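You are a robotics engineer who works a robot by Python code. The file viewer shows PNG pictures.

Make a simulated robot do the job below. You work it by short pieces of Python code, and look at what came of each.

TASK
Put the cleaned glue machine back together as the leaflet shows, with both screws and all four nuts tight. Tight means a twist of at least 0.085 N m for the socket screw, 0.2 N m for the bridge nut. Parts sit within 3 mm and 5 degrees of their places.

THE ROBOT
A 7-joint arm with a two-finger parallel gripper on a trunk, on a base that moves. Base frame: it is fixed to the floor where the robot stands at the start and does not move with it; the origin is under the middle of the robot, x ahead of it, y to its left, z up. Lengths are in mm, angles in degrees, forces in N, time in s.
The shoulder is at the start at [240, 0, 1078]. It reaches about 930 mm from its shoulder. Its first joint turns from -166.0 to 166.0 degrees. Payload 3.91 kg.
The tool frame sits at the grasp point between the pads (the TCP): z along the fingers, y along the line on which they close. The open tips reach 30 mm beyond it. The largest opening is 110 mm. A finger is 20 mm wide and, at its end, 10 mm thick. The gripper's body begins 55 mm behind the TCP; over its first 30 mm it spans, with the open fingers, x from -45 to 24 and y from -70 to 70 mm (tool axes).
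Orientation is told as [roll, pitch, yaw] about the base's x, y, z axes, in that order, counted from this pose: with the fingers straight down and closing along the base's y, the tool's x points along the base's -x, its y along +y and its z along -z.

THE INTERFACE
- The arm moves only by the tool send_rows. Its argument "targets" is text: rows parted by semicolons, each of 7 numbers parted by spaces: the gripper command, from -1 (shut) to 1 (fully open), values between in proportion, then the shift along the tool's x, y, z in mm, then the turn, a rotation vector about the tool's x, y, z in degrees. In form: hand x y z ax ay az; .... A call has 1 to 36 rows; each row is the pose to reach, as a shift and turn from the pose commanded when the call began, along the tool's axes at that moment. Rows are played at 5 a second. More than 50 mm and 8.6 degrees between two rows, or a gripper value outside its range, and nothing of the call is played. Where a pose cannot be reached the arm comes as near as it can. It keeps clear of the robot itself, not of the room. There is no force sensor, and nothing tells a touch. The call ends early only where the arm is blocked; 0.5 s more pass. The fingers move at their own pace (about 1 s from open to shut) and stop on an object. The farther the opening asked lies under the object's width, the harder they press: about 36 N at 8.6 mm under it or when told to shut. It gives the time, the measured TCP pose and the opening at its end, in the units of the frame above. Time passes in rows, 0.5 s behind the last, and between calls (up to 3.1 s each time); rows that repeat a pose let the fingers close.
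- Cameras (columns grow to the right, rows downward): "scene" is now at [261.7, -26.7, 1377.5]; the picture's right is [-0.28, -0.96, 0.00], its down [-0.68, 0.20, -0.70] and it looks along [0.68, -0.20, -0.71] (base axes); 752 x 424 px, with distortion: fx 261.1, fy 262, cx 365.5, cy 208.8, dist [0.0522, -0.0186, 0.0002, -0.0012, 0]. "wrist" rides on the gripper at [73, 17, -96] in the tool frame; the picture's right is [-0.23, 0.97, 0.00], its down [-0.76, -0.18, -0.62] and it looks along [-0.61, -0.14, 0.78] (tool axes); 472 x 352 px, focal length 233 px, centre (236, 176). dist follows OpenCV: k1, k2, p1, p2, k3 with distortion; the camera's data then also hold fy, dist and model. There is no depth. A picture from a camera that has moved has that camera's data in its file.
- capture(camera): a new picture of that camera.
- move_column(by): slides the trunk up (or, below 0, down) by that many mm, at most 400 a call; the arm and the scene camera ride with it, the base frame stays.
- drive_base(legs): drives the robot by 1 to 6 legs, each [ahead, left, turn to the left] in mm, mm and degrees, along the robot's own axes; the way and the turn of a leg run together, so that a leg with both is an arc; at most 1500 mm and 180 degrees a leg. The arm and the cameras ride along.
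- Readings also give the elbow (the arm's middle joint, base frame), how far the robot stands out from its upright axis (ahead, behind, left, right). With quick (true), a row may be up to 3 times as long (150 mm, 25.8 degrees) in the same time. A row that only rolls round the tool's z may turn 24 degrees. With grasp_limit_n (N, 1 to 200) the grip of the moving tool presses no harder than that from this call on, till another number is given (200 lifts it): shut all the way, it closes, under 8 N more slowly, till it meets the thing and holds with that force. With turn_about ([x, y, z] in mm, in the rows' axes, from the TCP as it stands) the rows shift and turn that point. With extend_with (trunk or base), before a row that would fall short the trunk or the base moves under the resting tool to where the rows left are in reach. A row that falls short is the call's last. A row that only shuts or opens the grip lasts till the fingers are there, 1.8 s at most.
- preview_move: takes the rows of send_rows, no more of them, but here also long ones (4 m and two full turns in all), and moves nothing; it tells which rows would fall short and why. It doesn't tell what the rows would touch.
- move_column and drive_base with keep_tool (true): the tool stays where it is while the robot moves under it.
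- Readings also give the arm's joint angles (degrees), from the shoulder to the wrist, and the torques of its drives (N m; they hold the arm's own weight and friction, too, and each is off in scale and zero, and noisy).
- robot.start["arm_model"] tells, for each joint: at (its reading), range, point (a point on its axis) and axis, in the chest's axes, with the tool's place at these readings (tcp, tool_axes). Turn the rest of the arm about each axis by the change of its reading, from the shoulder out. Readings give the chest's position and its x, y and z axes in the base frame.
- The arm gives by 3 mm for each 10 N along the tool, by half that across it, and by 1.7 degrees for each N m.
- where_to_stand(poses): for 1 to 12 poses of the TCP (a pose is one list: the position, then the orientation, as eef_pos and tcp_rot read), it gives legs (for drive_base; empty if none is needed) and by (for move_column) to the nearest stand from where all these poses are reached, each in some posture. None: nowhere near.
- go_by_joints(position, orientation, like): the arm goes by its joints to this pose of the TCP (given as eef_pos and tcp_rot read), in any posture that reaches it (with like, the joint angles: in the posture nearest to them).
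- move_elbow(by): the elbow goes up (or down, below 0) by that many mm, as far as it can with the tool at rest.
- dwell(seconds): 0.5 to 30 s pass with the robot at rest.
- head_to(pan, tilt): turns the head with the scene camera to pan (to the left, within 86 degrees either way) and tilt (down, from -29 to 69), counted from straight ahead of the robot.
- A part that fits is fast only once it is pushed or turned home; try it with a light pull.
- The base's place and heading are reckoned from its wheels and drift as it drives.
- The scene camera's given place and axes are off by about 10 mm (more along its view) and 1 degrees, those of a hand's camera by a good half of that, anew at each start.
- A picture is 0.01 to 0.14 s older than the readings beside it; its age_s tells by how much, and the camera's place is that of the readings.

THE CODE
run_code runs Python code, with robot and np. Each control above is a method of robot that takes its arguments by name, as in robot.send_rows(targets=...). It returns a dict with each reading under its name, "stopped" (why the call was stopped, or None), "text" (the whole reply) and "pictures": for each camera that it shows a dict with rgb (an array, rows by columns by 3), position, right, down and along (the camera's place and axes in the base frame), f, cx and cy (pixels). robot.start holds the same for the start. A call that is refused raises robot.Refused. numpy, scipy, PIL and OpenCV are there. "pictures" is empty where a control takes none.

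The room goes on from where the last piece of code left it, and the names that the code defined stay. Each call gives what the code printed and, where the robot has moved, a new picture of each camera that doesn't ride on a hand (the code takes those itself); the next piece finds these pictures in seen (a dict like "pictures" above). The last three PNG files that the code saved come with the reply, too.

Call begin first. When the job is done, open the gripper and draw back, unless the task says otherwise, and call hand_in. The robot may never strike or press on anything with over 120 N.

Request:
begin()

```text
The code runs in /workdir/runs/start0.
t: 0.0
eef_pos: [589.2, 229.3, 1127.3]
tcp_rot: [0.0, 0.0, 0.0]
opening: 110.0
joint angles: [-86.9, 101.4, 59.2, 106.5, 68.5, 115.2, 152.5]
joint torques: [-0.54, 11.64, -8.95, -1.87, -0.08, 0.02, 0.05]
elbow: [291.2, 348.4, 1166.3]
trunk travel left (down, up): [-593.0, 89.0]
robot x, y, heading: [1.1, -0.3, 0.1]
stands out: [638.0, 340.0, 415.0, 340.0]
chest position: [140.0, -0.1, 1077.7]
chest axes: [[1.0, 0.0, 0.0], [0.0, 1.0, 0.0], [0.0, 0.0, 1.0]]
head pan, tilt: [-16.3, 45.2]
at 0 s; pictures: scene
```

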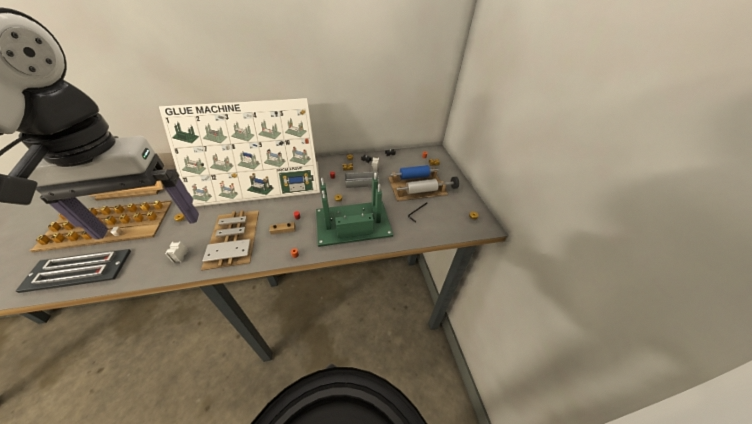

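```python
from PIL import Image
import cv2, json
print(robot.start.keys())
for k,v in robot.start.items():
    if k not in('pictures',): print(k, v)
p=robot.start['pictures']['scene']
print({k:v for k,v in p.items() if k!='rgb'})
Image.fromarray(p['rgb']).resize((1504,848),Image.LANCZOS).save('s.png')
r=robot.capture(camera='wrist')
print(r['text'])
p=r['pictures']['wrist']
print({k:v for k,v in p.items() if k!='rgb'})
Image.fromarray(p['rgb']).resize((944,704),Image.LANCZOS).save('w.png')
```

```text
dict_keys(['stopped', 'text', 't', 'eef_pos', 'tcp_rot', 'opening', 'joint angles', 'joint torques', 'elbow', 'trunk travel left (down, up)', 'robot x, y, heading', 'stands out', 'chest position', 'chest axes', 'head pan, tilt', 'pictures', 'arm_model'])
stopped None
text t: 0.0
eef_pos: [589.2, 229.3, 1127.3]
tcp_rot: [0.0, 0.0, 0.0]
opening: 110.0
joint angles: [-86.9, 101.4, 59.2, 106.5, 68.5, 115.2, 152.5]
joint torques: [-0.54, 11.64, -8.95, -1.87, -0.08, 0.02, 0.05]
elbow: [291.2, 348.4, 1166.3]
trunk travel left (down, up): [-593.0, 89.0]
robot x, y, heading: [1.1, -0.3, 0.1]
stands out: [638.0, 340.0, 415.0, 340.0]
chest position: [140.0, -0.1, 1077.7]
chest axes: [[1.0, 0.0, 0.0], [0.0, 1.0, 0.0], [0.0, 0.0, 1.0]]
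head pan, tilt: [-16.3, 45.2]
t 0.0
eef_pos [589.2, 229.3, 1127.3]
tcp_rot [0.0, 0.0, 0.0]
opening 110.0
joint angles [-86.9, 101.4, 59.2, 106.5, 68.5, 115.2, 152.5]
joint torques [-0.54, 11.64, -8.95, -1.87, -0.08, 0.02, 0.05]
elbow [291.2, 348.4, 1166.3]
trunk travel left (down, up) [-593.0, 89.0]
robot x, y, heading [1.1, -0.3, 0.1]
stands out [638.0, 340.0, 415.0, 340.0]
chest position [140.0, -0.1, 1077.7]
chest axes [[1.0, 0.0, 0.0], [0.0, 1.0, 0.0], [0.0, 0.0, 1.0]]
head pan, tilt [-16.3, 45.2]
arm_model {'at': [-86.94, 101.35, 59.19, 106.47, 68.54, 115.16, 152.49], 'range': [[-164.0, 164.0], [-66.0, 124.0], [-147.0, 147.0], [2.0, 147.0], [-164.0, 164.0], [-115.0, 115.0], [-172.0, 172.0]], 'point': [[100.0, 0.0, 100.0], [100.0, 0.0, 0.0], [105.7, 105.7, 21.3], [148.9, 347.3, 88.6], [251.7, 330.8, 149.3], [448.1, 228.4, 253.5], [448.2, 228.4, 183.5]], 'axis': [[0.0, 0.0, -1.0], [0.9986, -0.0534, 0.0], [0.0524, 0.979, 0.1968], [0.5204, 0.1414, -0.8421], [0.8025, -0.418, 0.4257], [0.462, 0.8869, 0.0001], [0.0006, -0.0002, -1.0]], 'slides': [False, False, False, False, False, False, False], 'tcp': [448.2, 228.4, 48.5], 'tool_axes': [[-1.0, 0.0001, -0.0006], [0.0001, 1.0, -0.0002], [0.0006, -0.0002, -1.0]]}
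{'position': array([ 261.7,  -26.7, 1377.5]), 'right': array([-0.2809, -0.9597,  0.    ]), 'down': array([-0.6809,  0.1993, -0.7048]), 'along': array([ 0.6764, -0.198 , -0.7095]), 'f': 261.1, 'cx': 365.5, 'cy': 208.8, 'fy': 262.0, 'dist': array([ 0.0522, -0.0186,  0.0002, -0.0012,  0.    ]), 'model': 'radial', 'age_s': 0.03}
taken
{'position': array([ 515.5,  245.2, 1222.6]), 'right': array([ 0.2282,  0.9736, -0.0011]), 'down': array([ 0.7625, -0.178 ,  0.622 ]), 'along': array([ 0.6054, -0.1428, -0.783 ]), 'f': 232.7, 'cx': 236.0, 'cy': 176.0, 'age_s': 0.023}
at 0 s; pictures: s.png, w.png
```

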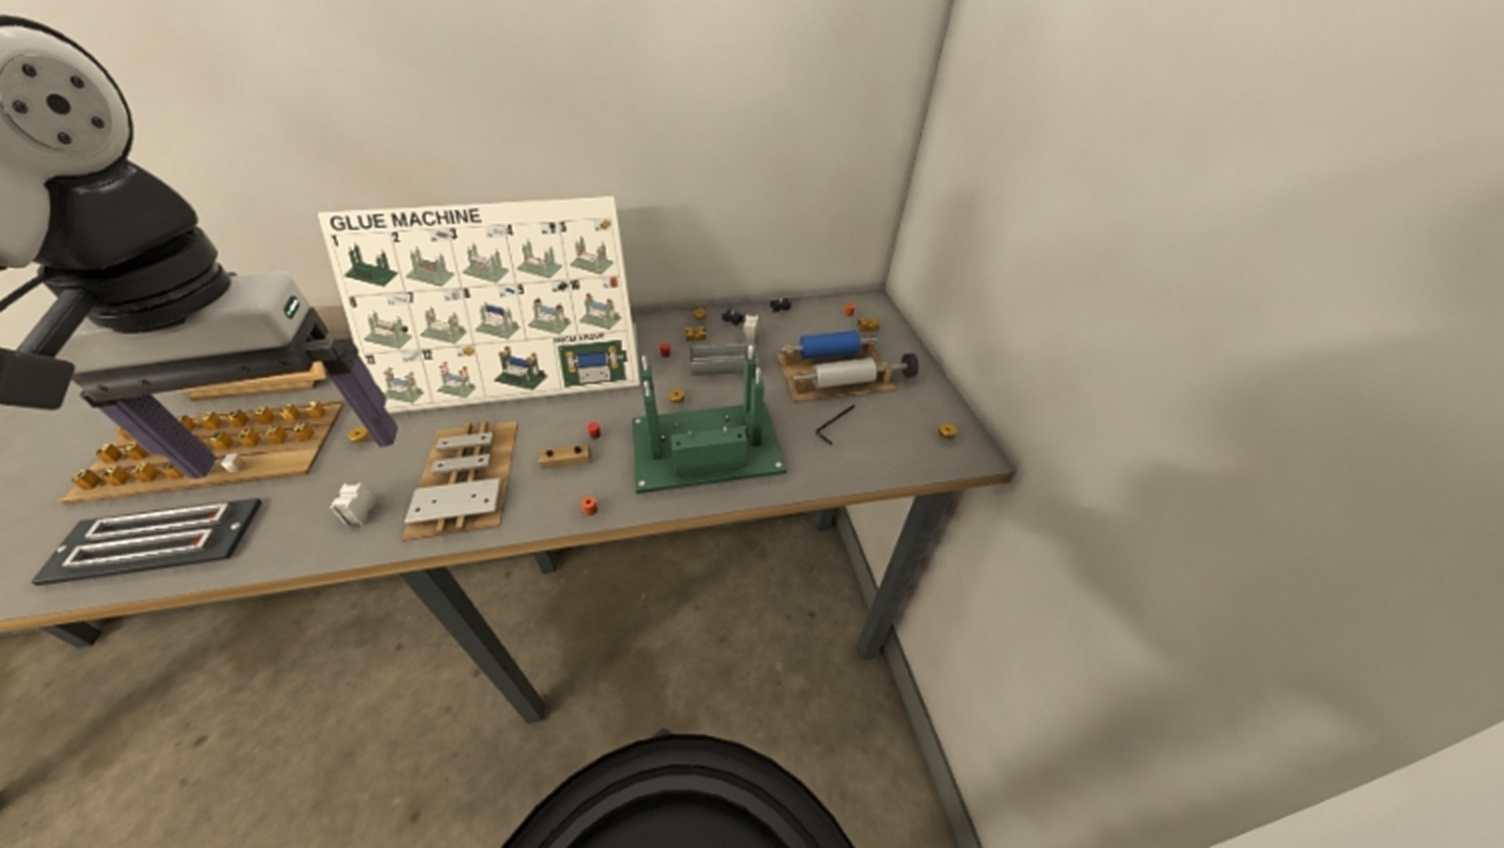

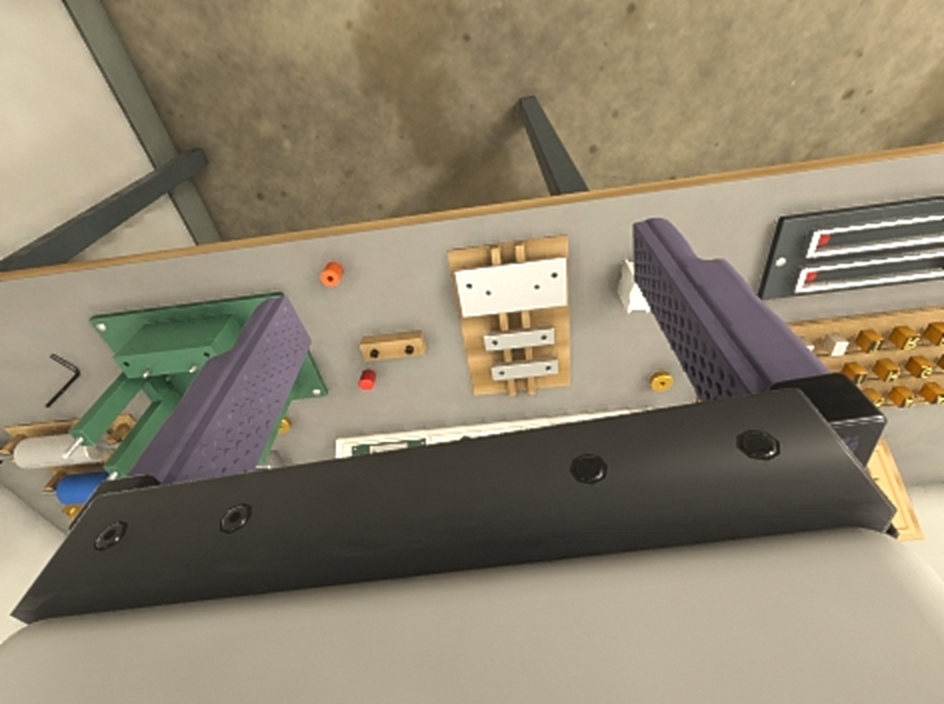

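```python
from scipy.spatial.transform import Rotation as Rot
R0=np.diag([-1.,1,-1])
def Rof(rpy): return Rot.from_euler('xyz',rpy,degrees=True).as_matrix()@R0
def rpyof(R): return Rot.from_matrix(R@R0.T).as_euler('xyz',degrees=True)
def ray(p,u,v):
    if 'dist' in p and p.get('dist') is not None:
        K=np.array([[p['f'],0,p['cx']],[0,p.get('fy',p['f']),p['cy']],[0,0,1]])
        x,y=cv2.undistortPoints(np.array([[[u,v]]],float),K,np.array(p['dist'],float))[0,0]
    else:
        x,y=(u-p['cx'])/p['f'],(v-p['cy'])/p['f']
    d=np.array(p['along'])+x*np.array(p['right'])+y*np.array(p['down'])
    return np.array(p['position'],float),d/np.linalg.norm(d)
def onz(p,u,v,z):
    o,d=ray(p,u,v); return o+d*(z-o[2])/d[2]
def tri(obs):
    A=np.zeros((3,3));b=np.zeros(3);rs=[]
    for p,u,v in obs:
        o,d=ray(p,u,v);M=np.eye(3)-np.outer(d,d);A+=M;b+=M@o;rs.append((M,o))
    X=np.linalg.solve(A,b)
    return X,[round(float(np.linalg.norm(M@(X-o))),2) for M,o in rs]
def proj(p,X):
    X=np.atleast_2d(np.array(X,float))-p['position']
    c=np.stack([X@p['right'],X@p['down'],X@p['along']],1)
    if p.get('dist') is not None:
        K=np.array([[p['f'],0,p['cx']],[0,p.get('fy',p['f']),p['cy']],[0,0,1]])
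        return cv2.projectPoints(c,np.zeros(3),np.zeros(3),K,np.array(p['dist'],float))[0][:,0]
    return np.stack([p['cx']+p['f']*c[:,0]/c[:,2],p['cy']+p['f']*c[:,1]/c[:,2]],1)
np.set_printoptions(precision=1,suppress=True)
S0=robot.start['pictures']['scene'];W0=r['pictures']['wrist']
for n,a,b in [('orange',(589,506),(331,274)),('red',(594,430),(367,379)),('nut',(358,435),(661,382)),('basecorner',(778,465),(101,326)),('boardcorner',(403,538),(568,235)),('leaf br',(639,385),(335,438))]:
    print(n,tri([(S0,a[0]/2,a[1]/2),(W0,b[0]/2,b[1]/2)]))
```

```text
orange (array([719.5,  41.9, 782. ]), [1.1, 1.1])
red (array([875.1,  20.9, 772. ]), [1.12, 1.12])
nut (array([1040.6,  413.2,  703.6]), [2.56, 2.56])
basecorner (array([ 712.5, -230.1,  792.1]), [3.68, 3.68])
boardcorner (array([753.8, 291.7, 752.7]), [8.8, 8.8])
leaf br (array([970.2, -65.6, 769.3]), [4.51, 4.51])
at 0 s; pictures: none, as the robot has not moved
```

```python
for n,a in [('leaf br',(639,385)),('leaf bl',(387,412)),('table fr',(1015,470)),('table br',(886,291)),('table fl',(0,621)),('table back l',(320,310)),('base fl',(637,491)),('base fr',(787,470)),('base bl',(633,417)),('base br',(765,402))]:
    print(n,onz(S0,a[0]/2,a[1]/2,760))
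for a in [(318,211),(613,196)]:
    print([onz(S0,a[0]/2,a[1]/2,z) for z in (950,1000,1050,1100)])
Image.fromarray(S0['rgb'][90:215,150:330]).resize((1440,1000),Image.BICUBIC).save('s.png')
```

```text
leaf br [974.1 -65.4 760. ]
leaf bl [1022.4  342.   760. ]
table fr [ 624.9 -576.8  760. ]
table br [1126.9 -631.4  760. ]
table fl [769.4 717.5 760. ]
table back l [1377.9  512.9  760. ]
base fl [744.5 -25.2 760. ]
base fr [ 719.5 -249.1  760. ]
base bl [897.6 -42.9 760. ]
base br [ 870.1 -265.6  760. ]
[array([1382.5,  422.3,  950. ]), array([1251.4,  369.8, 1000. ]), array([1120.4,  317.3, 1050. ]), array([ 989.3,  264.8, 1100. ])]
[array([1317.2,  -95.9,  950. ]), array([1193.8,  -87.8, 1000. ]), array([1070.3,  -79.7, 1050. ]), array([ 946.9,  -71.6, 1100. ])]
at 0 s; pictures: s.png
```

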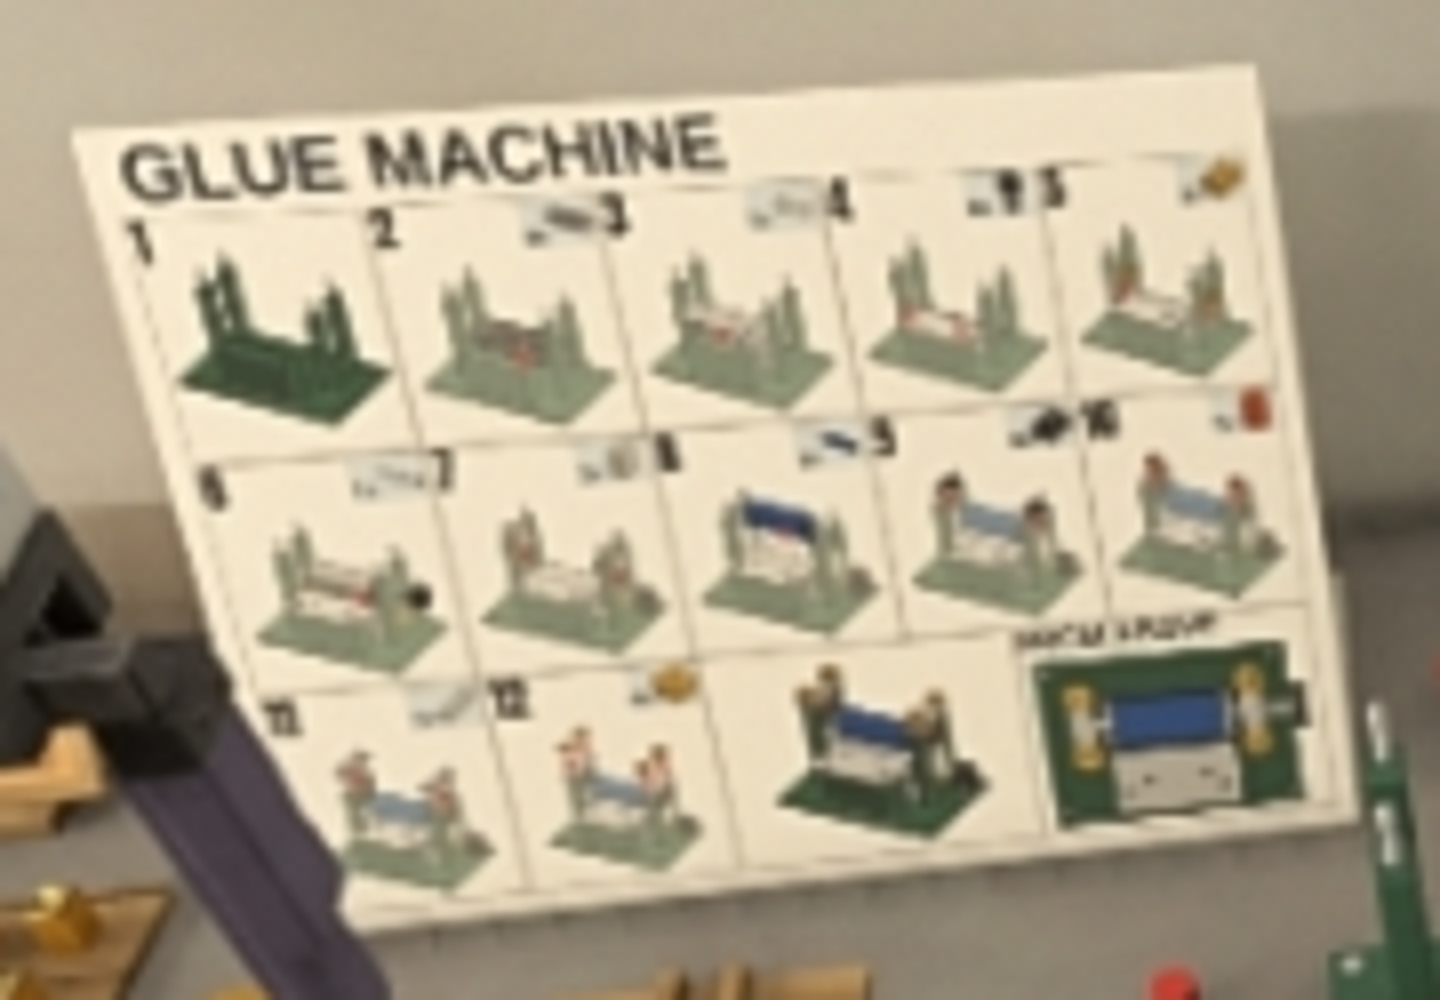

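```python
class St: pass
st=St(); st.p=np.array(robot.start['eef_pos'],float); st.R=Rof(robot.start['tcp_rot']); st.g=1.0; st.last=robot.start
def gcmd(w): return float(np.clip(w/55.-1,-1,1))
def mkrows(way,step=40.,astep=7.5,p0=None,R0_=None):
    # way: list of (p,R,g[,step])
    p0=st.p if p0 is None else p0; Rb=st.R if R0_ is None else R0_
    out=[];pc,Rc=p0,Rb
    for w in way:
        p,R,g=w[:3]; s=w[3] if len(w)>3 else step
        p=np.array(p,float)
        rv=Rot.from_matrix(Rc.T@R).as_rotvec()
        n=max(1,int(np.ceil(np.linalg.norm(p-pc)/s-1e-6)),int(np.ceil(np.degrees(np.linalg.norm(rv))/astep-1e-6)))
        for i in range(1,n+1):
            out.append((pc+(p-pc)*i/n,Rc@Rot.from_rotvec(rv*i/n).as_matrix(),g))
        pc,Rc=p,R
    return out
def rowtxt(rows,p0,Rb):
    t=[]
    for p,R,g in rows:
        d=Rb.T@(p-p0); a=np.degrees(Rot.from_matrix(Rb.T@R).as_rotvec())
        t.append('%.4f %.3f %.3f %.3f %.3f %.3f %.3f'%(g,*d,*a))
    return '; '.join(t)
def brief(r):
    return 't=%.0f pos=%s rot=%s open=%s J=%s stopped=%s'%(r['t'],r['eef_pos'],r['tcp_rot'],r['opening'],r['joint angles'],r['stopped'])
def play(rows,verbose=True,**kw):
    for i in range(0,len(rows),36):
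        ch=rows[i:i+36]
        r=robot.send_rows(targets=rowtxt(ch,st.p,st.R),**kw)
        st.last=r; st.p,st.R,st.g=ch[-1][0].copy(),ch[-1][1].copy(),ch[-1][2]
        if r['stopped']:
            print('STOPPED',r['text']); st.p=np.array(r['eef_pos'],float); st.R=Rof(r['tcp_rot'])
            raise RuntimeError('stopped')
    if verbose: print(brief(r),'err',np.array(r['eef_pos'])-st.p)
    return r
def go(p=None,R=None,g=None,step=40.,astep=7.5,verbose=True,**kw):
    p=st.p if p is None else p; R=st.R if R is None else R; g=st.g if g is None else g
    if np.shape(R)==(3,): R=Rof(R)
    return play(mkrows([(p,R,g)],step,astep),verbose,**kw)
def prev(way):
    way=[(w[0],Rof(w[1]) if np.shape(w[1])==(3,) else w[1],st.g) for w in way]
    r=robot.preview_move(targets=rowtxt([(np.array(p,float),R,g) for p,R,g in way],st.p,st.R)); return r['text']
CAMP=np.array([73,17,-96.])
CAMR=np.array([W0['right'],W0['down'],W0['along']]).T; CAMR=R0.T@CAMR
print(np.round(CAMR,4).tolist(), R0.T@(W0['position']-st.p))
def lookpose(X,dist,R,uv=(236,110)):
    d=CAMR@np.array([(uv[0]-236)/232.7,(uv[1]-176)/232.7,1]); d/=np.linalg.norm(d)
    return np.array(X)-R@d*dist-R@CAMP
LB=np.array([1022,342,760.]);RB=np.array([974,-65,760.]);UP=np.array([100,-12,288.])
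def leaf(a,b): return LB+(RB-LB)*a+UP*b
R=Rof([0,-45,-6.5])
for a,b in [(0.25,0.7),(0.75,0.7),(0.25,0.2),(0.75,0.2)]:
    p=lookpose(leaf(a,b),200,R); print(p,prev([(p,R)]))
```

```text
[[-0.2282, -0.7625, -0.6054], [0.9736, -0.178, -0.1428], [0.0011, -0.622, 0.783]] [ 73.7  15.9 -95.3]
[1016.5  239.8 1022.9] would fall short: row 1 (row 1: joint 7 at its end (1 is at the shoulder); short by 95.0 mm and 10.0 degrees; another posture of the arm reaches the last pose; with extend_with the robot looks for a place from which the rows are in reach)
[ 992.5   36.3 1022.9] every row is in reach
[966.5 245.8 878.9] would fall short: row 1 (row 1: joint 7 at its end (1 is at the shoulder); short by 20.0 mm and 2.0 degrees; another posture of the arm reaches the last pose; with extend_with the robot looks for a place from which the rows are in reach)
[942.5  42.3 878.9] every row is in reach
at 0 s; pictures: scene
```

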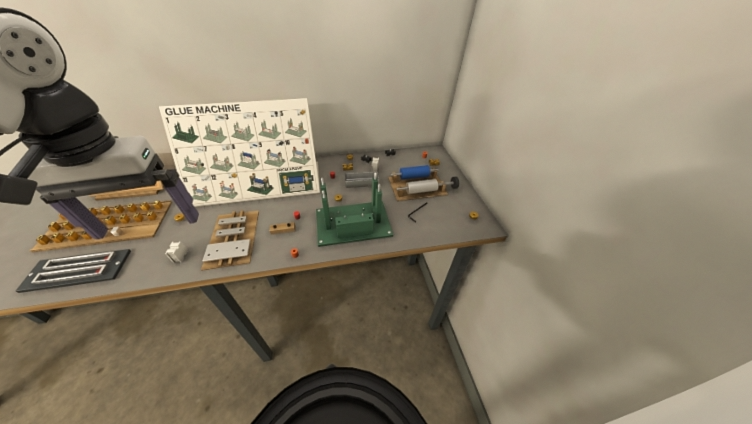

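```python
ims=[]
for pan,tilt in [(-75,55),(60,45),(0,65),(-10,45)]:
    robot.head_to(pan=pan,tilt=tilt)
    p=robot.capture(camera='scene')['pictures']['scene']; ims.append(p)
Image.fromarray(np.vstack([np.hstack([ims[0]['rgb'],ims[1]['rgb']]),np.hstack([ims[2]['rgb'],ims[3]['rgb']])])).save('s.png')
```

```text
at 7 s; pictures: scene, s.png
```

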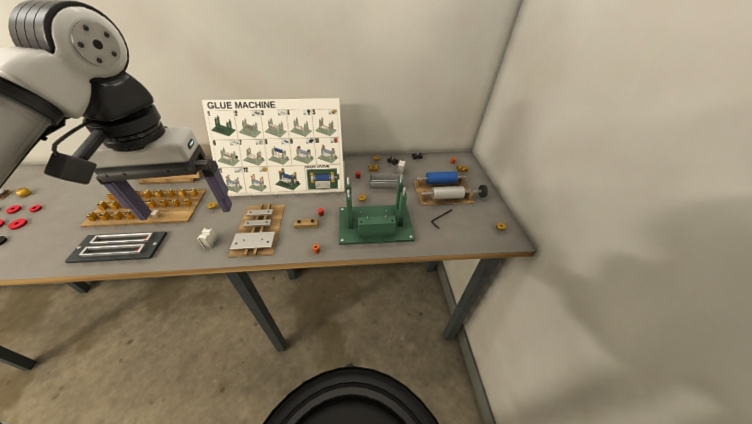

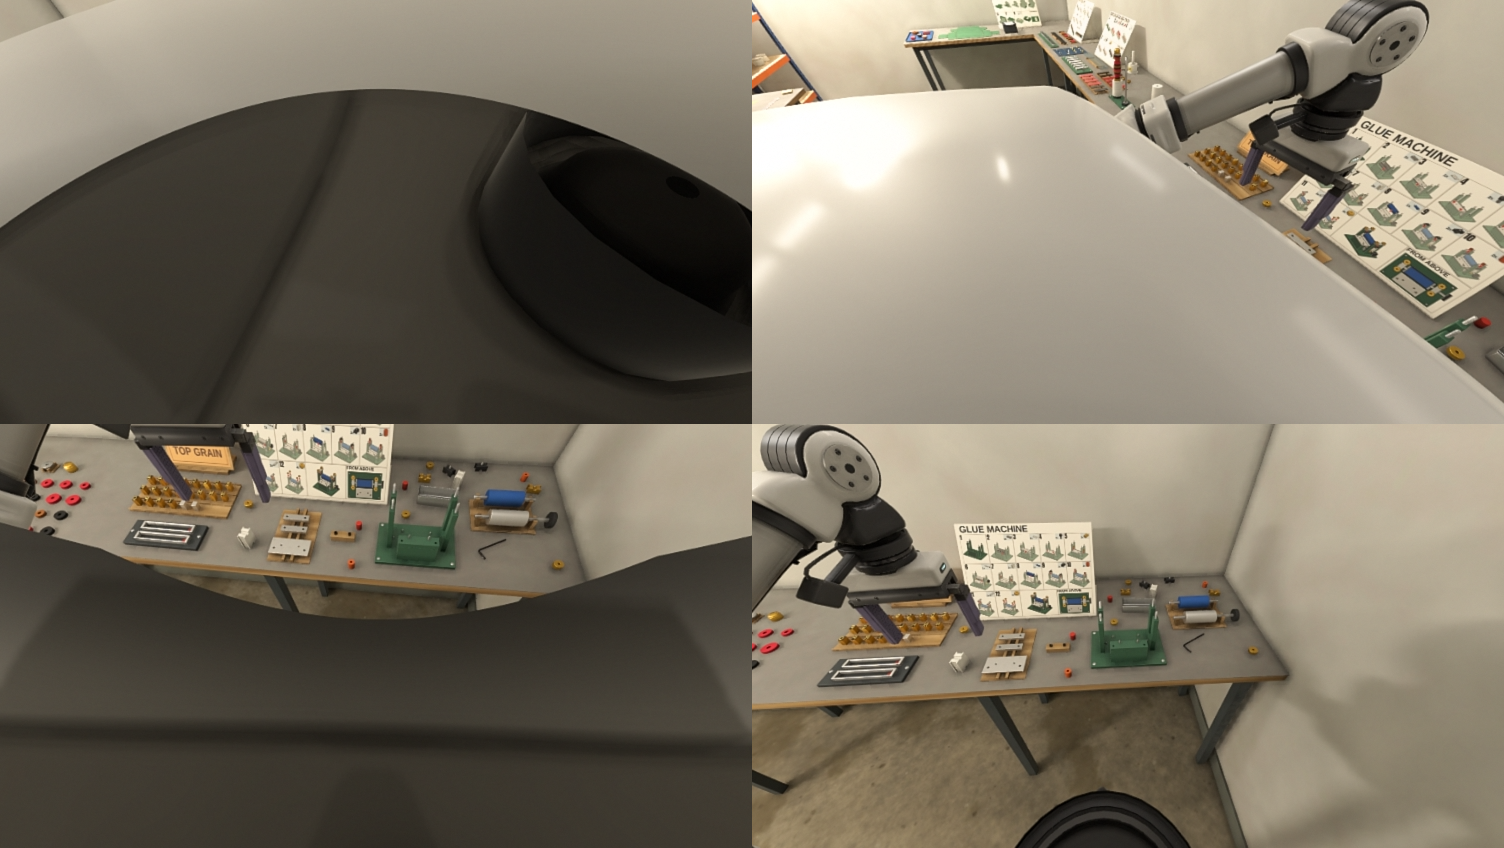

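```python
PICS={}
def snap(name=None,scale=3,save='w.png',crop=None,rot=False):
    r=robot.capture(camera='wrist'); p=r['pictures']['wrist']
    p['cmd_p']=st.p.copy();p['cmd_R']=st.R.copy();p['eef']=np.array(st.last['eef_pos']);p['rot']=np.array(st.last['tcp_rot']);p['open']=st.last['opening']
    if name: PICS[name]=p
    if save:
        a=p['rgb']
        if crop: a=a[crop[1]:crop[3],crop[0]:crop[2]]
        if rot: a=a[::-1,::-1]
        Image.fromarray(a).resize((int(a.shape[1]*scale),int(a.shape[0]*scale)),Image.BICUBIC).save(save)
    return p
R=Rof([0,-45,-6.5])
p=lookpose(leaf(0.5,0.5),330,R);print(p,prev([(p,R)]))
go(p,R)
snap('L0',rot=True);
```

```text
[ 867.3  165.5 1015.8] every row is in reach
t=9 pos=[865.1, 165.7, 1014.8] rot=[-0.4, -45.1, -6.4] open=110.0 J=[-69.4, 89.3, 77.3, 98.8, 106.9, 61.2, 154.2] stopped=None err [-2.2  0.2 -1. ]
at 9 s; pictures: scene, w.png
```

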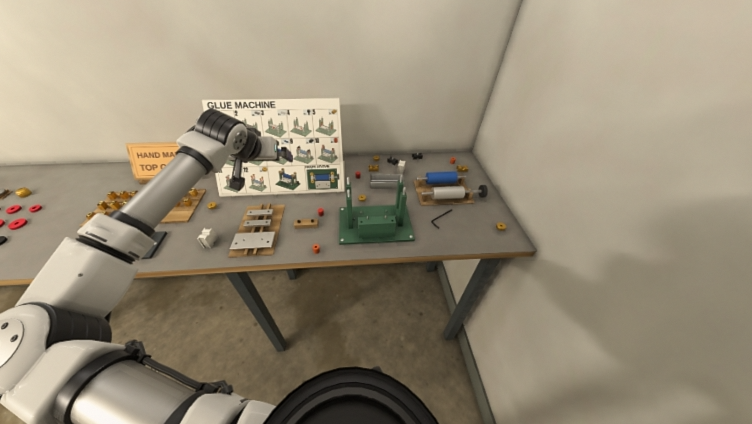

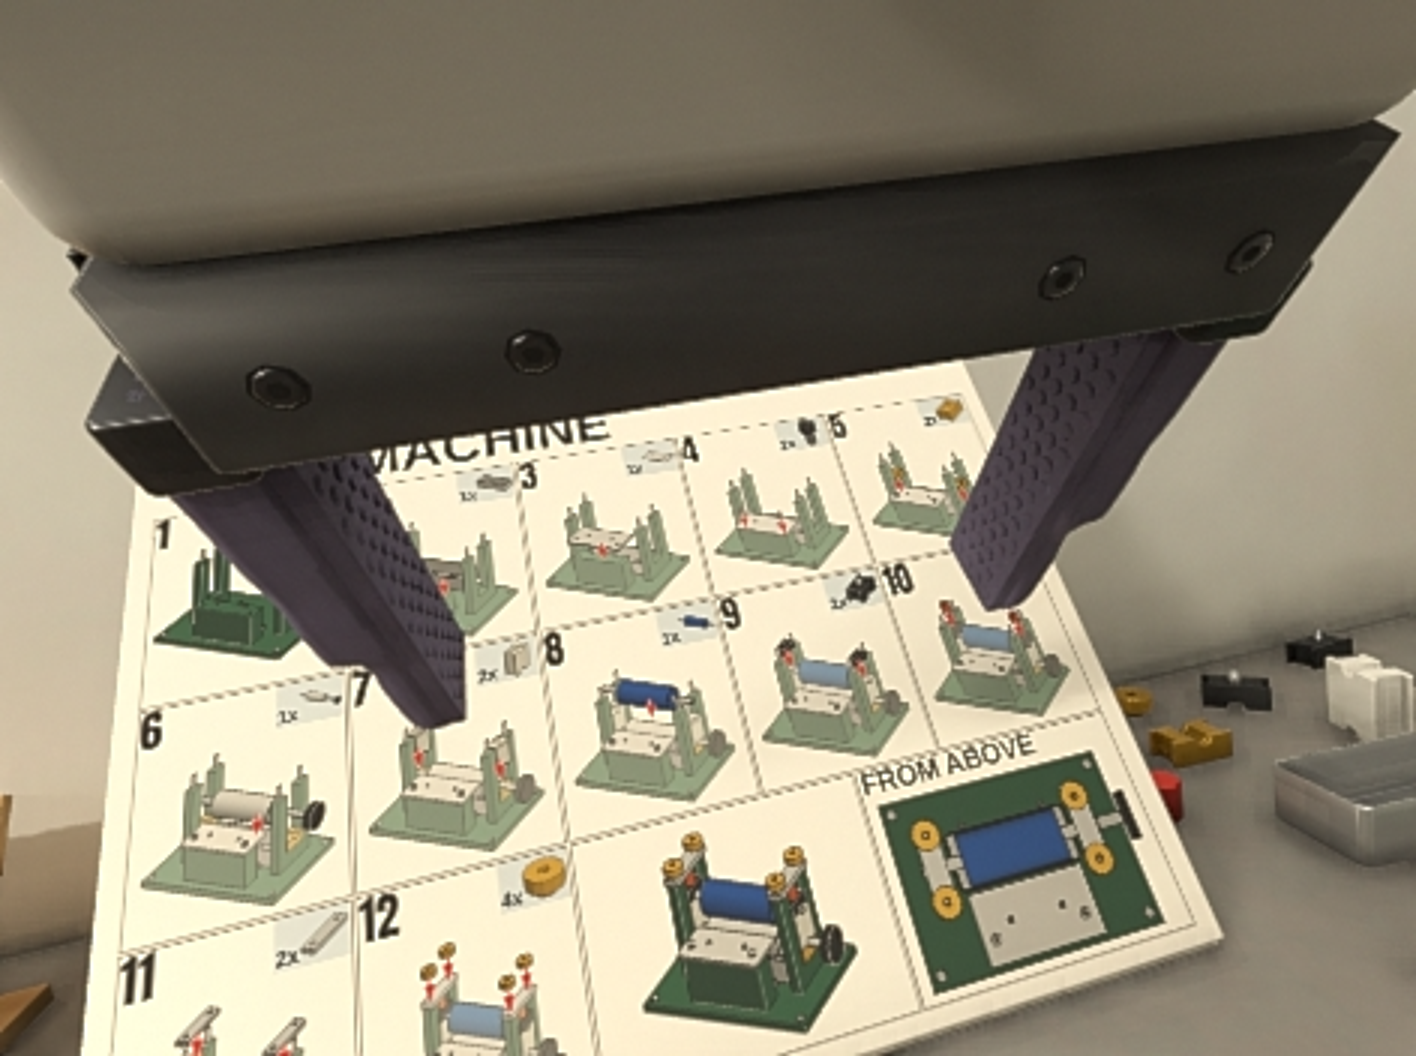

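```python
def un(x,y,s=3): return (472-x/s-0.5,352-y/s-0.5)
L0=PICS['L0']
def s0(x,y): return (150+x/8-0.5,90+y/8-0.5)
for n,a,b in [('br',(1222,938),(1358,822)),('tr',(960,363),(1255,65)),('digit6',(150,730),(212,488)),('digit1',(163,533),(140,243)),('d12',(380,917),(510,697)),('d5',(838,425),(1053,188))]:
    print(n,tri([(L0,*un(*a)),(S0,*s0(*b))]))
```

```text
br (array([967.3, -65.2, 775.2]), [6.11, 6.11])
tr (array([1109.8,  -75.8, 1045.5]), [11.38, 11.38])
digit6 (array([983.9, 296.1, 979.5]), [12.81, 12.81])
digit1 (array([1058.9,  309.6, 1031.8]), [14.99, 14.99])
d12 (array([1062.9,  271.9,  843.9]), [16.51, 16.51])
d5 (array([1092.9,   12.6, 1018.1]), [16.1, 16.1])
at 9 s; pictures: none, as the robot has not moved
```

```python
R=Rof([0,-45,-10])
for i,(a,b) in enumerate([(0.8,0.75),(0.35,0.75)]):
    p=lookpose(leaf(a,b),260,R);t=prev([(p,R)]);print(p,t)
    if 'every' in t:
        go(p,R); snap('L%d'%(i+1),rot=True,save='w%d.png'%i)
```

```text
[ 942.4   34.1 1060.6] every row is in reach
t=10 pos=[940.1, 33.3, 1060.1] rot=[0.1, -44.8, -9.7] open=110.0 J=[-48.8, 94.9, 76.7, 85.9, 107.9, 64.2, 149.1] stopped=None err [-2.3 -0.8 -0.5]
[ 964.   217.2 1060.6] would fall short: row 1 (row 1: joint 7 at its end (1 is at the shoulder); short by 31.0 mm and 0.0 degrees; another posture of the arm reaches the last pose; with extend_with the robot looks for a place from which the rows are in reach)
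at 11 s; pictures: scene, w0.png
```

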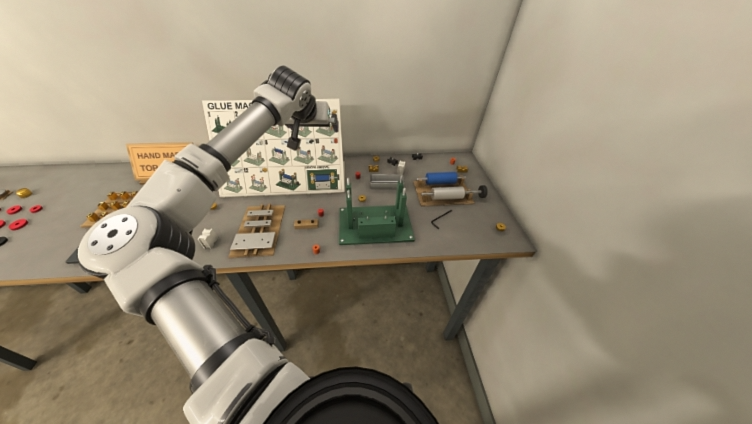

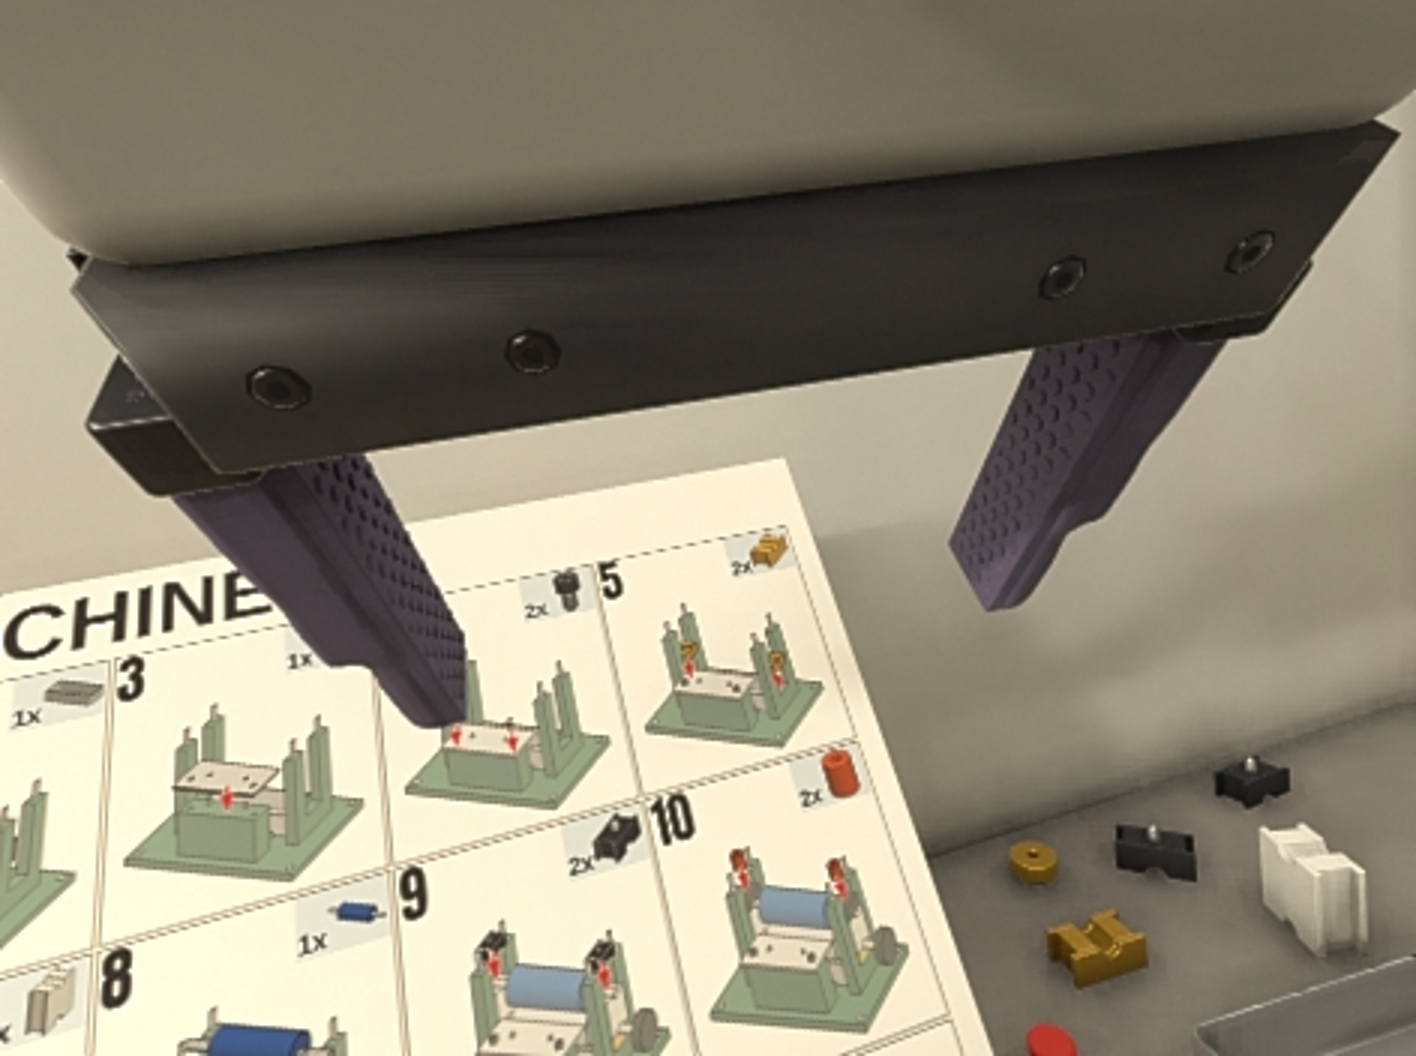

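```python
L1=PICS['L1']
pts=[]
for n,a,b in [('tr',(960,363),(785,458)),('d5',(838,425),(610,580)),('d10',(898,580),(673,818)),('d9',(731,613),(413,893)),('d8',(555,650),(116,978)),('d3',(529,476),(131,680))]:
    X,e=tri([(L0,*un(*a)),(L1,*un(*b))]);print(n,X,e);pts.append(X)
pts=np.array(pts);c=pts.mean(0);n=np.linalg.svd(pts-c)[2][2];n*=-np.sign(n[0]);print(c,np.round(n,3).tolist(),(pts-c)@n)
def onpl(p,u,v,c,n):
    o,d=ray(p,u,v);return o+d*((c-o)@n)/(d@n)
for nm,a in [('br',(1222,938)),('d6',(150,730)),('d1',(163,533)),('d11',(137,978)),('d12',(380,917))]: print(nm,onpl(L0,*un(*a),c,n))
print(robot.preview_move(targets='1 0 0 0 0 0 0')['text'])
```

```text
tr [1111.2  -65.6 1057.8] [4.12, 4.12]
d5 [1085.8   28.1 1029.7] [0.42, 0.42]
d10 [1044.8   28.4  952.5] [0.05, 0.05]
d9 [1051.3  111.6  953.2] [0.24, 0.24]
d8 [1059.3  192.   952.8] [0.05, 0.05]
d3 [1101.8  187.7 1029.2] [0.6, 0.6]
[1075.7   80.4  995.9] [-0.85, 0.049, 0.524] [-4.8  6.6  1.  -0.1 -3.2  0.6]
br [950.2 -41.5 803.7]
d6 [1066.5  350.1  955.8]
d1 [1112.7  348.2 1030.9]
d11 [1021.3  350.8  882.5]
d12 [1015.8  271.7  880.9]
every row is in reach
at 11 s; pictures: scene
```

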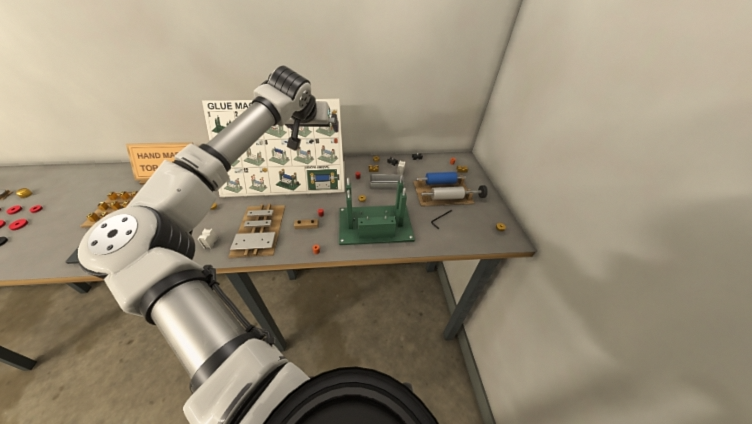

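```python
P5=pts[1:];lc=P5.mean(0);ln=np.linalg.svd(P5-lc)[2][2];ln*=-np.sign(ln[0]);print(np.round(ln,3).tolist(),(P5-lc)@ln)
lr=(pts[2]-pts[4]);lr-=ln*(lr@ln);lr/=np.linalg.norm(lr);lu=np.cross(ln,lr);print(lr,lu)
def cell(i,j): return pts[4]+lr*((i-2)*82+36)+lu*((1-j)*87-36)
def rectify(p,c,ex,ey,w,h,s):
    # ex right, ey up ; s px per mm
    X=(np.arange(int(w*s))+.5)/s-w/2;Y=h/2-(np.arange(int(h*s))+.5)/s
    G=c+X[None,:,None]*ex+Y[:,None,None]*ey
    uv=proj(p,G.reshape(-1,3)).reshape(G.shape[0],G.shape[1],2).astype(np.float32)
    return cv2.remap(p['rgb'],uv[...,0],uv[...,1],cv2.INTER_CUBIC)
def clear(p,R):
    P=[p+R@np.array(v) for v in [(10,65,30),(10,-65,30),(-10,65,30),(-10,-65,30),(-45,70,-55),(-45,-70,-55),(24,70,-55),(24,-70,-55)]]
    return min((q-lc)@ln for q in P)
R=Rof([0,-62,-6])
for j in range(3):
  for i in range(5):
    p=lookpose(cell(i,j),170,R,(215,65));print(i,j,p,round(clear(p,R)),p+R@CAMP,prev([(p,R)])[:90])
```

```text
[-0.873, 0.083, 0.481] [ 0.5 -0.8  0.7  0.1 -0.5]
[-0.1 -1.   0. ] [ 0.5 -0.   0.9]
0 0 [1053.9  326.9 1064.3] 39 [ 937.3  356.2 1044.9] would fall short: row 1 (row 1: joint 7 at its end (1 is at the shoulder); short by 140.0 
1 0 [1046.2  245.3 1064.4] 39 [ 929.6  274.6 1045.1] would fall short: row 1 (row 1: joint 7 at its end (1 is at the shoulder); short by 52.0 m
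2 0 [1038.6  163.6 1064.6] 39 [ 922.   193.  1045.2] every row is in reach
3 0 [1030.9   82.  1064.7] 39 [ 914.3  111.3 1045.3] every row is in reach
4 0 [1023.2    0.3 1064.8] 39 [ 906.6   29.7 1045.4] every row is in reach
0 1 [1012.2  330.7  988.1] 39 [895.6 360.1 968.7] would fall short: row 1 (row 1: joint 7 at its end (1 is at the shoulder); short by 108.0 
1 1 [1004.6  249.1  988.2] 39 [888.  278.4 968.8] would fall short: row 1 (row 1: joint 7 at its end (1 is at the shoulder); short by 5.0 mm
2 1 [996.9 167.4 988.3] 39 [880.3 196.8 968.9] every row is in reach
3 1 [989.2  85.8 988.4] 39 [872.6 115.1 969. ] every row is in reach
4 1 [981.5   4.2 988.5] 39 [864.9  33.5 969.1] every row is in reach
0 2 [970.6 334.5 911.8] 39 [854.  363.9 892.4] would fall short: row 1 (row 1: joint 7 at its end (1 is at the shoulder); short by 83.0 m
1 2 [962.9 252.9 911.9] 39 [846.3 282.2 892.5] every row is in reach
2 2 [955.2 171.2 912. ] 39 [838.6 200.6 892.6] every row is in reach
3 2 [947.5  89.6 912.1] 39 [830.9 119.  892.8] every row is in reach
4 2 [939.8   8.  912.3] 39 [823.2  37.3 892.9] every row is in reach
at 11 s; pictures: scene
```

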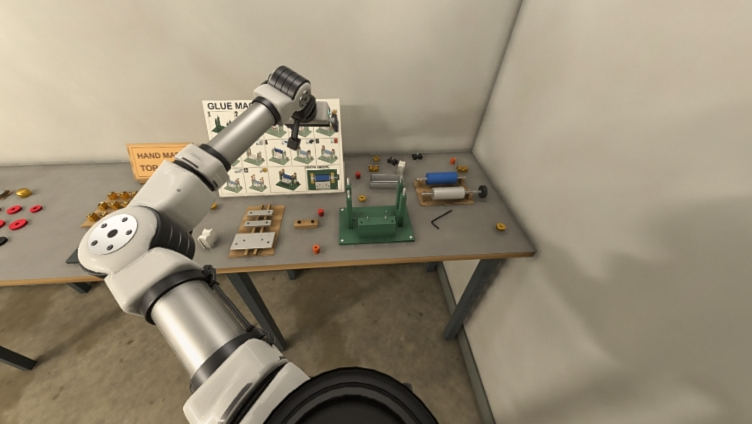

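```python
def Rz_t(a): return Rot.from_euler('z',a,degrees=True).as_matrix()
CELL={}
def shoot(i,j,roll):
    R=Rof([0,-62,-6])@Rz_t(roll)
    p=lookpose(cell(i,j),170,R,(215,65));t=prev([(p,R)])
    if 'every' not in t: print(i,j,t);return
    go(p,R,verbose=False);q=snap('cell%d%d'%(i,j),save=None);CELL[i,j]=rectify(q,cell(i,j),lr,lu,100,100,5)
for i,j,roll in [(4,0,0),(3,0,0),(2,0,-10),(1,0,-25),(0,0,-35),(0,1,-35),(1,1,-25),(2,1,-10),(3,1,0),(4,1,0)]: shoot(i,j,roll)
print(brief(st.last))
Z=np.zeros((500,500,3),np.uint8)
L=[CELL.get((i,j),Z) for j in range(2) for i in range(5)]+[Z,Z]
Image.fromarray(np.vstack([np.hstack(L[0:3]),np.hstack(L[3:6])])).save('a.png')
Image.fromarray(np.vstack([np.hstack(L[6:9]),np.hstack(L[9:12])])).save('b.png')
```

```text
0 0 would fall short: row 1 (row 1: joint 7 at its end (1 is at the shoulder); short by 52.0 mm and 6.0 degrees; no clear posture reaches the last pose from here; it does with the base 100.0 mm ahead and 0.0 to the left; with extend_with the robot looks for a place from which the rows are in reach)
0 1 would fall short: row 1 (row 1: joint 7 at its end (1 is at the shoulder); short by 16.0 mm and 1.0 degrees; another posture of the arm reaches the last pose; with extend_with the robot looks for a place from which the rows are in reach)
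t=19 pos=[980.6, 3.2, 987.8] rot=[-0.5, -62.1, -5.5] open=110.0 J=[-46.1, 79.3, 80.2, 89.4, 142.4, 50.6, 132.1] stopped=None
at 19 s; pictures: scene, a.png, b.png
```

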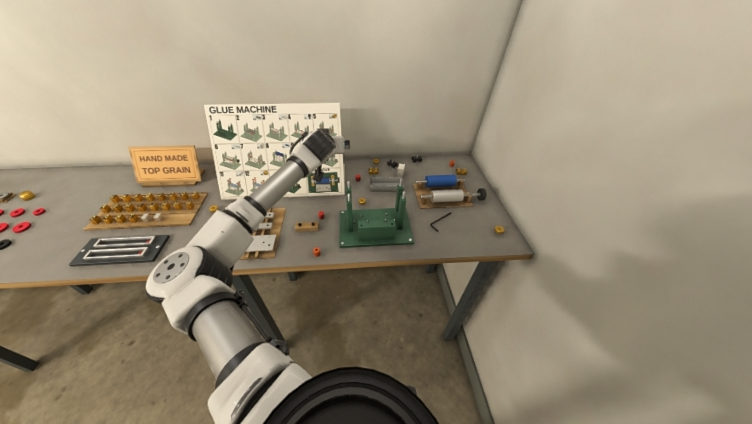

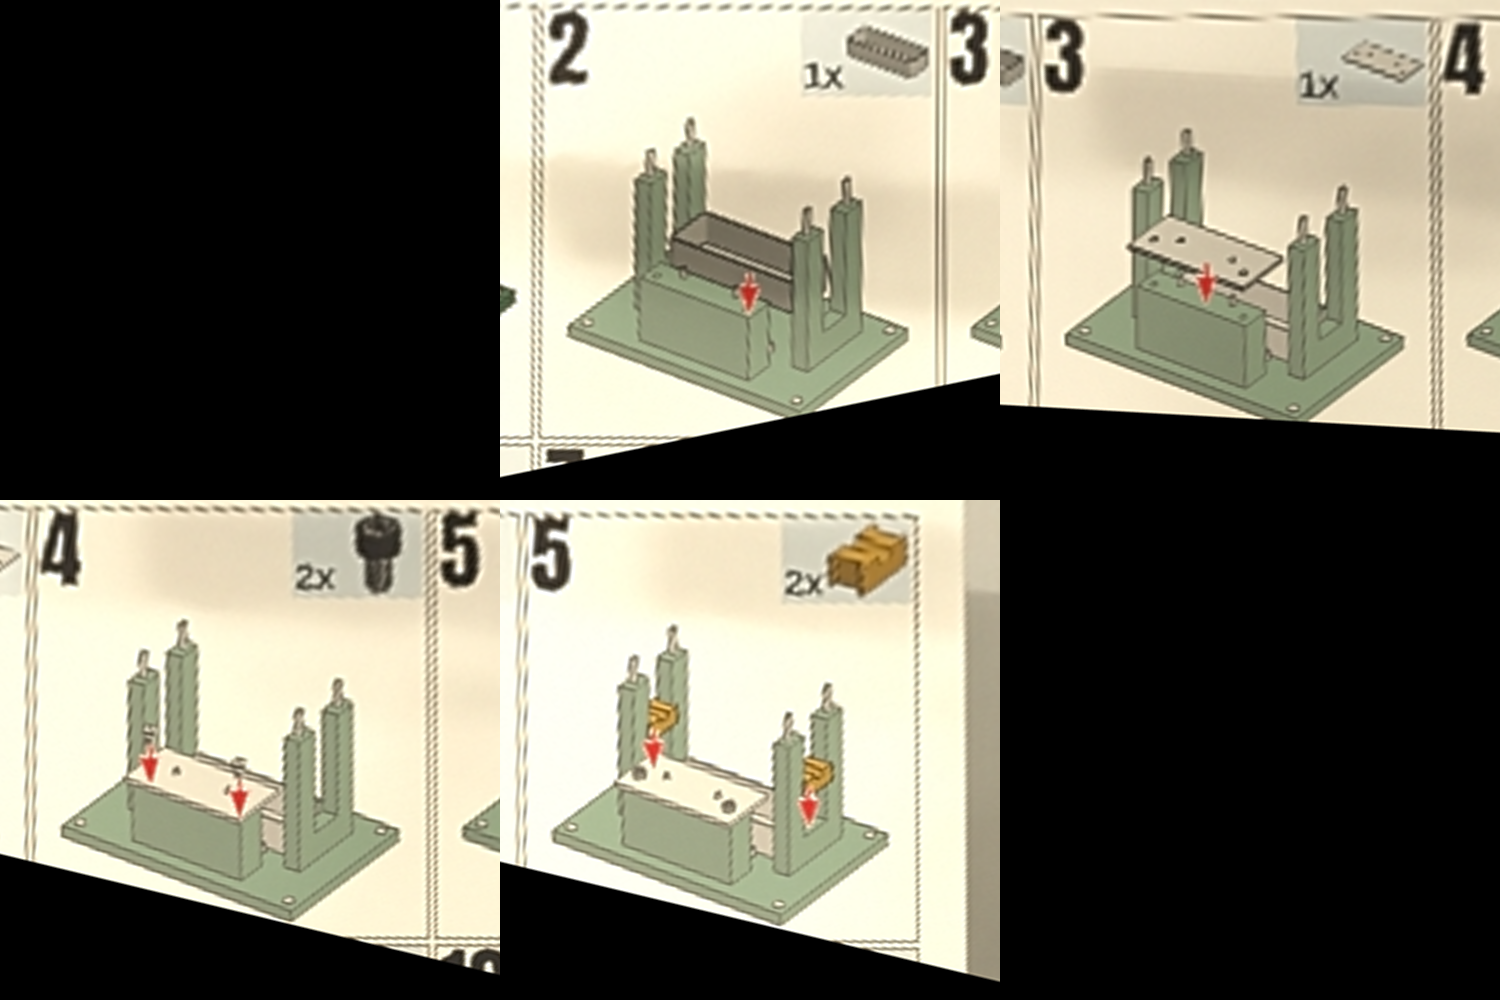

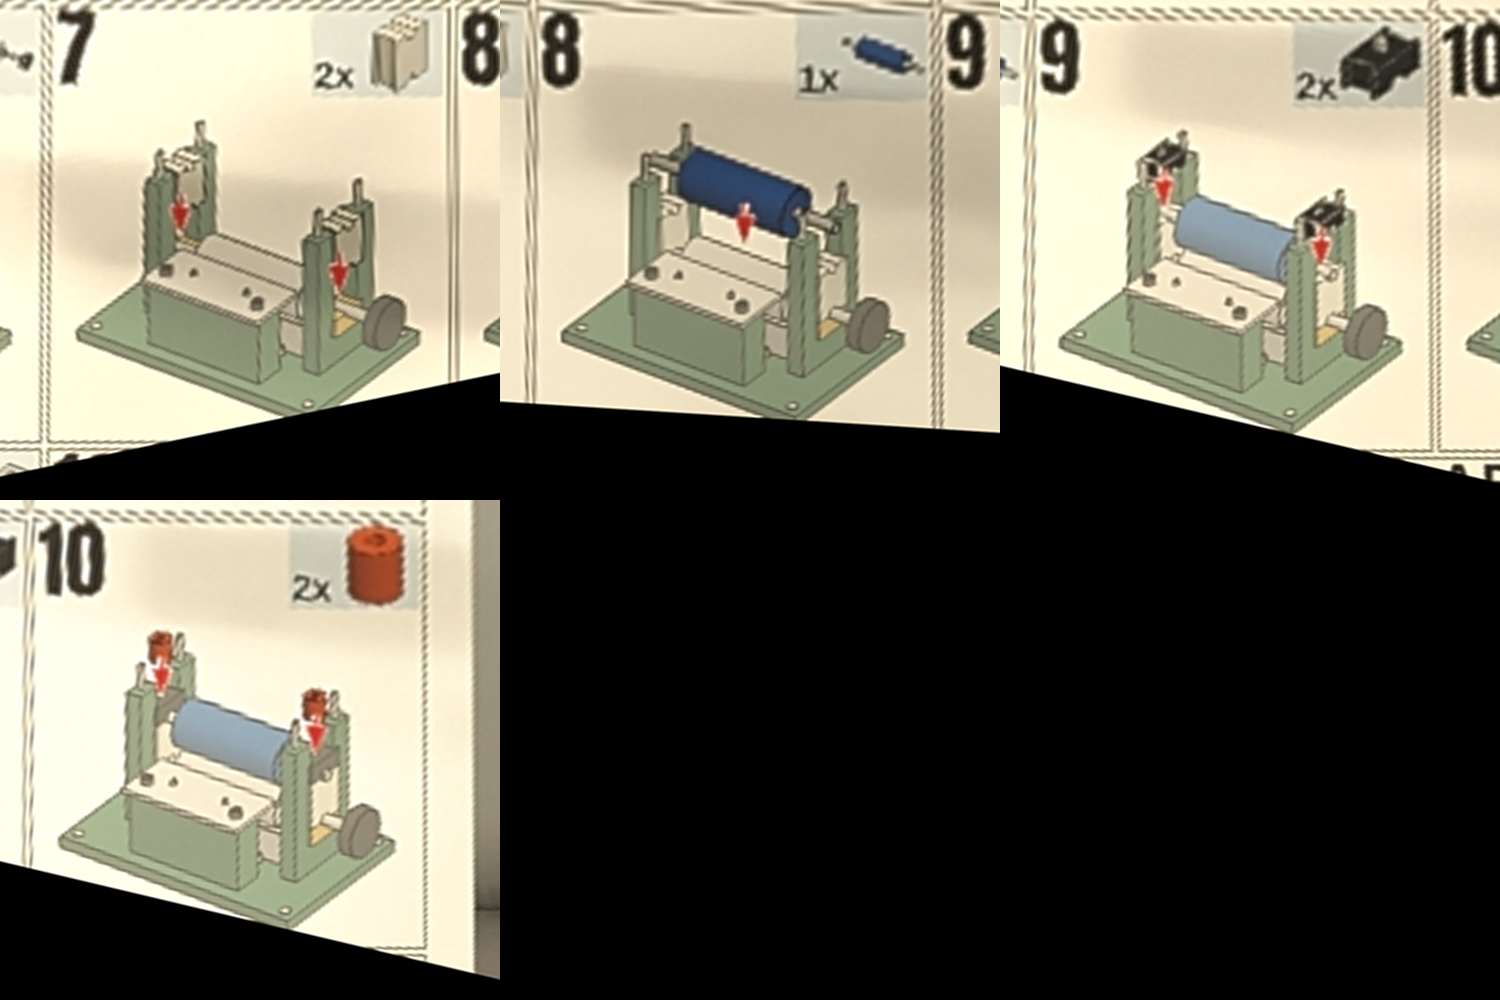

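```python
def shoot(i,j,roll,pitch=-62,yaw=-6,d=170,uv=(215,72)):
    R=Rof([0,pitch,yaw])@Rz_t(roll)
    p=lookpose(cell(i,j),d,R,uv);t=prev([(p,R)])
    if 'every' not in t or clear(p,R)<25: print(i,j,t,clear(p,R));return
    go(p,R,verbose=False);q=snap('cell%d%d'%(i,j),save=None);CELL[i,j]=rectify(q,cell(i,j),lr,lu,100,100,5)
shoot(3.6,2,0,pitch=-55,yaw=-12,d=180)
shoot(2.3,2,-10)
shoot(1,2,-25)
shoot(0,2,-45,yaw=5,d=190)
shoot(0,1,-45,yaw=5,d=190)
shoot(0,0,-50,yaw=10,d=220)
L=[CELL.get(k,Z) for k in [(0,0),(0,1),(0,2),(1,2),(2.3,2),(3.6,2)]]
L[5]=rectify(PICS['cell32'],cell(3.8,2),lr,lu,125,125,4)
Image.fromarray(np.vstack([np.hstack(L[0:3]),np.hstack(L[3:6])])).save('a.png');print(brief(st.last))
```

```text
t=26 pos=[991.1, 325.8, 1057.3] rot=[-55.2, -34.7, 78.4] open=110.0 J=[-57.0, 83.5, 68.6, 64.2, 122.7, 46.1, 111.6] stopped=None
at 26 s; pictures: scene, a.png
```

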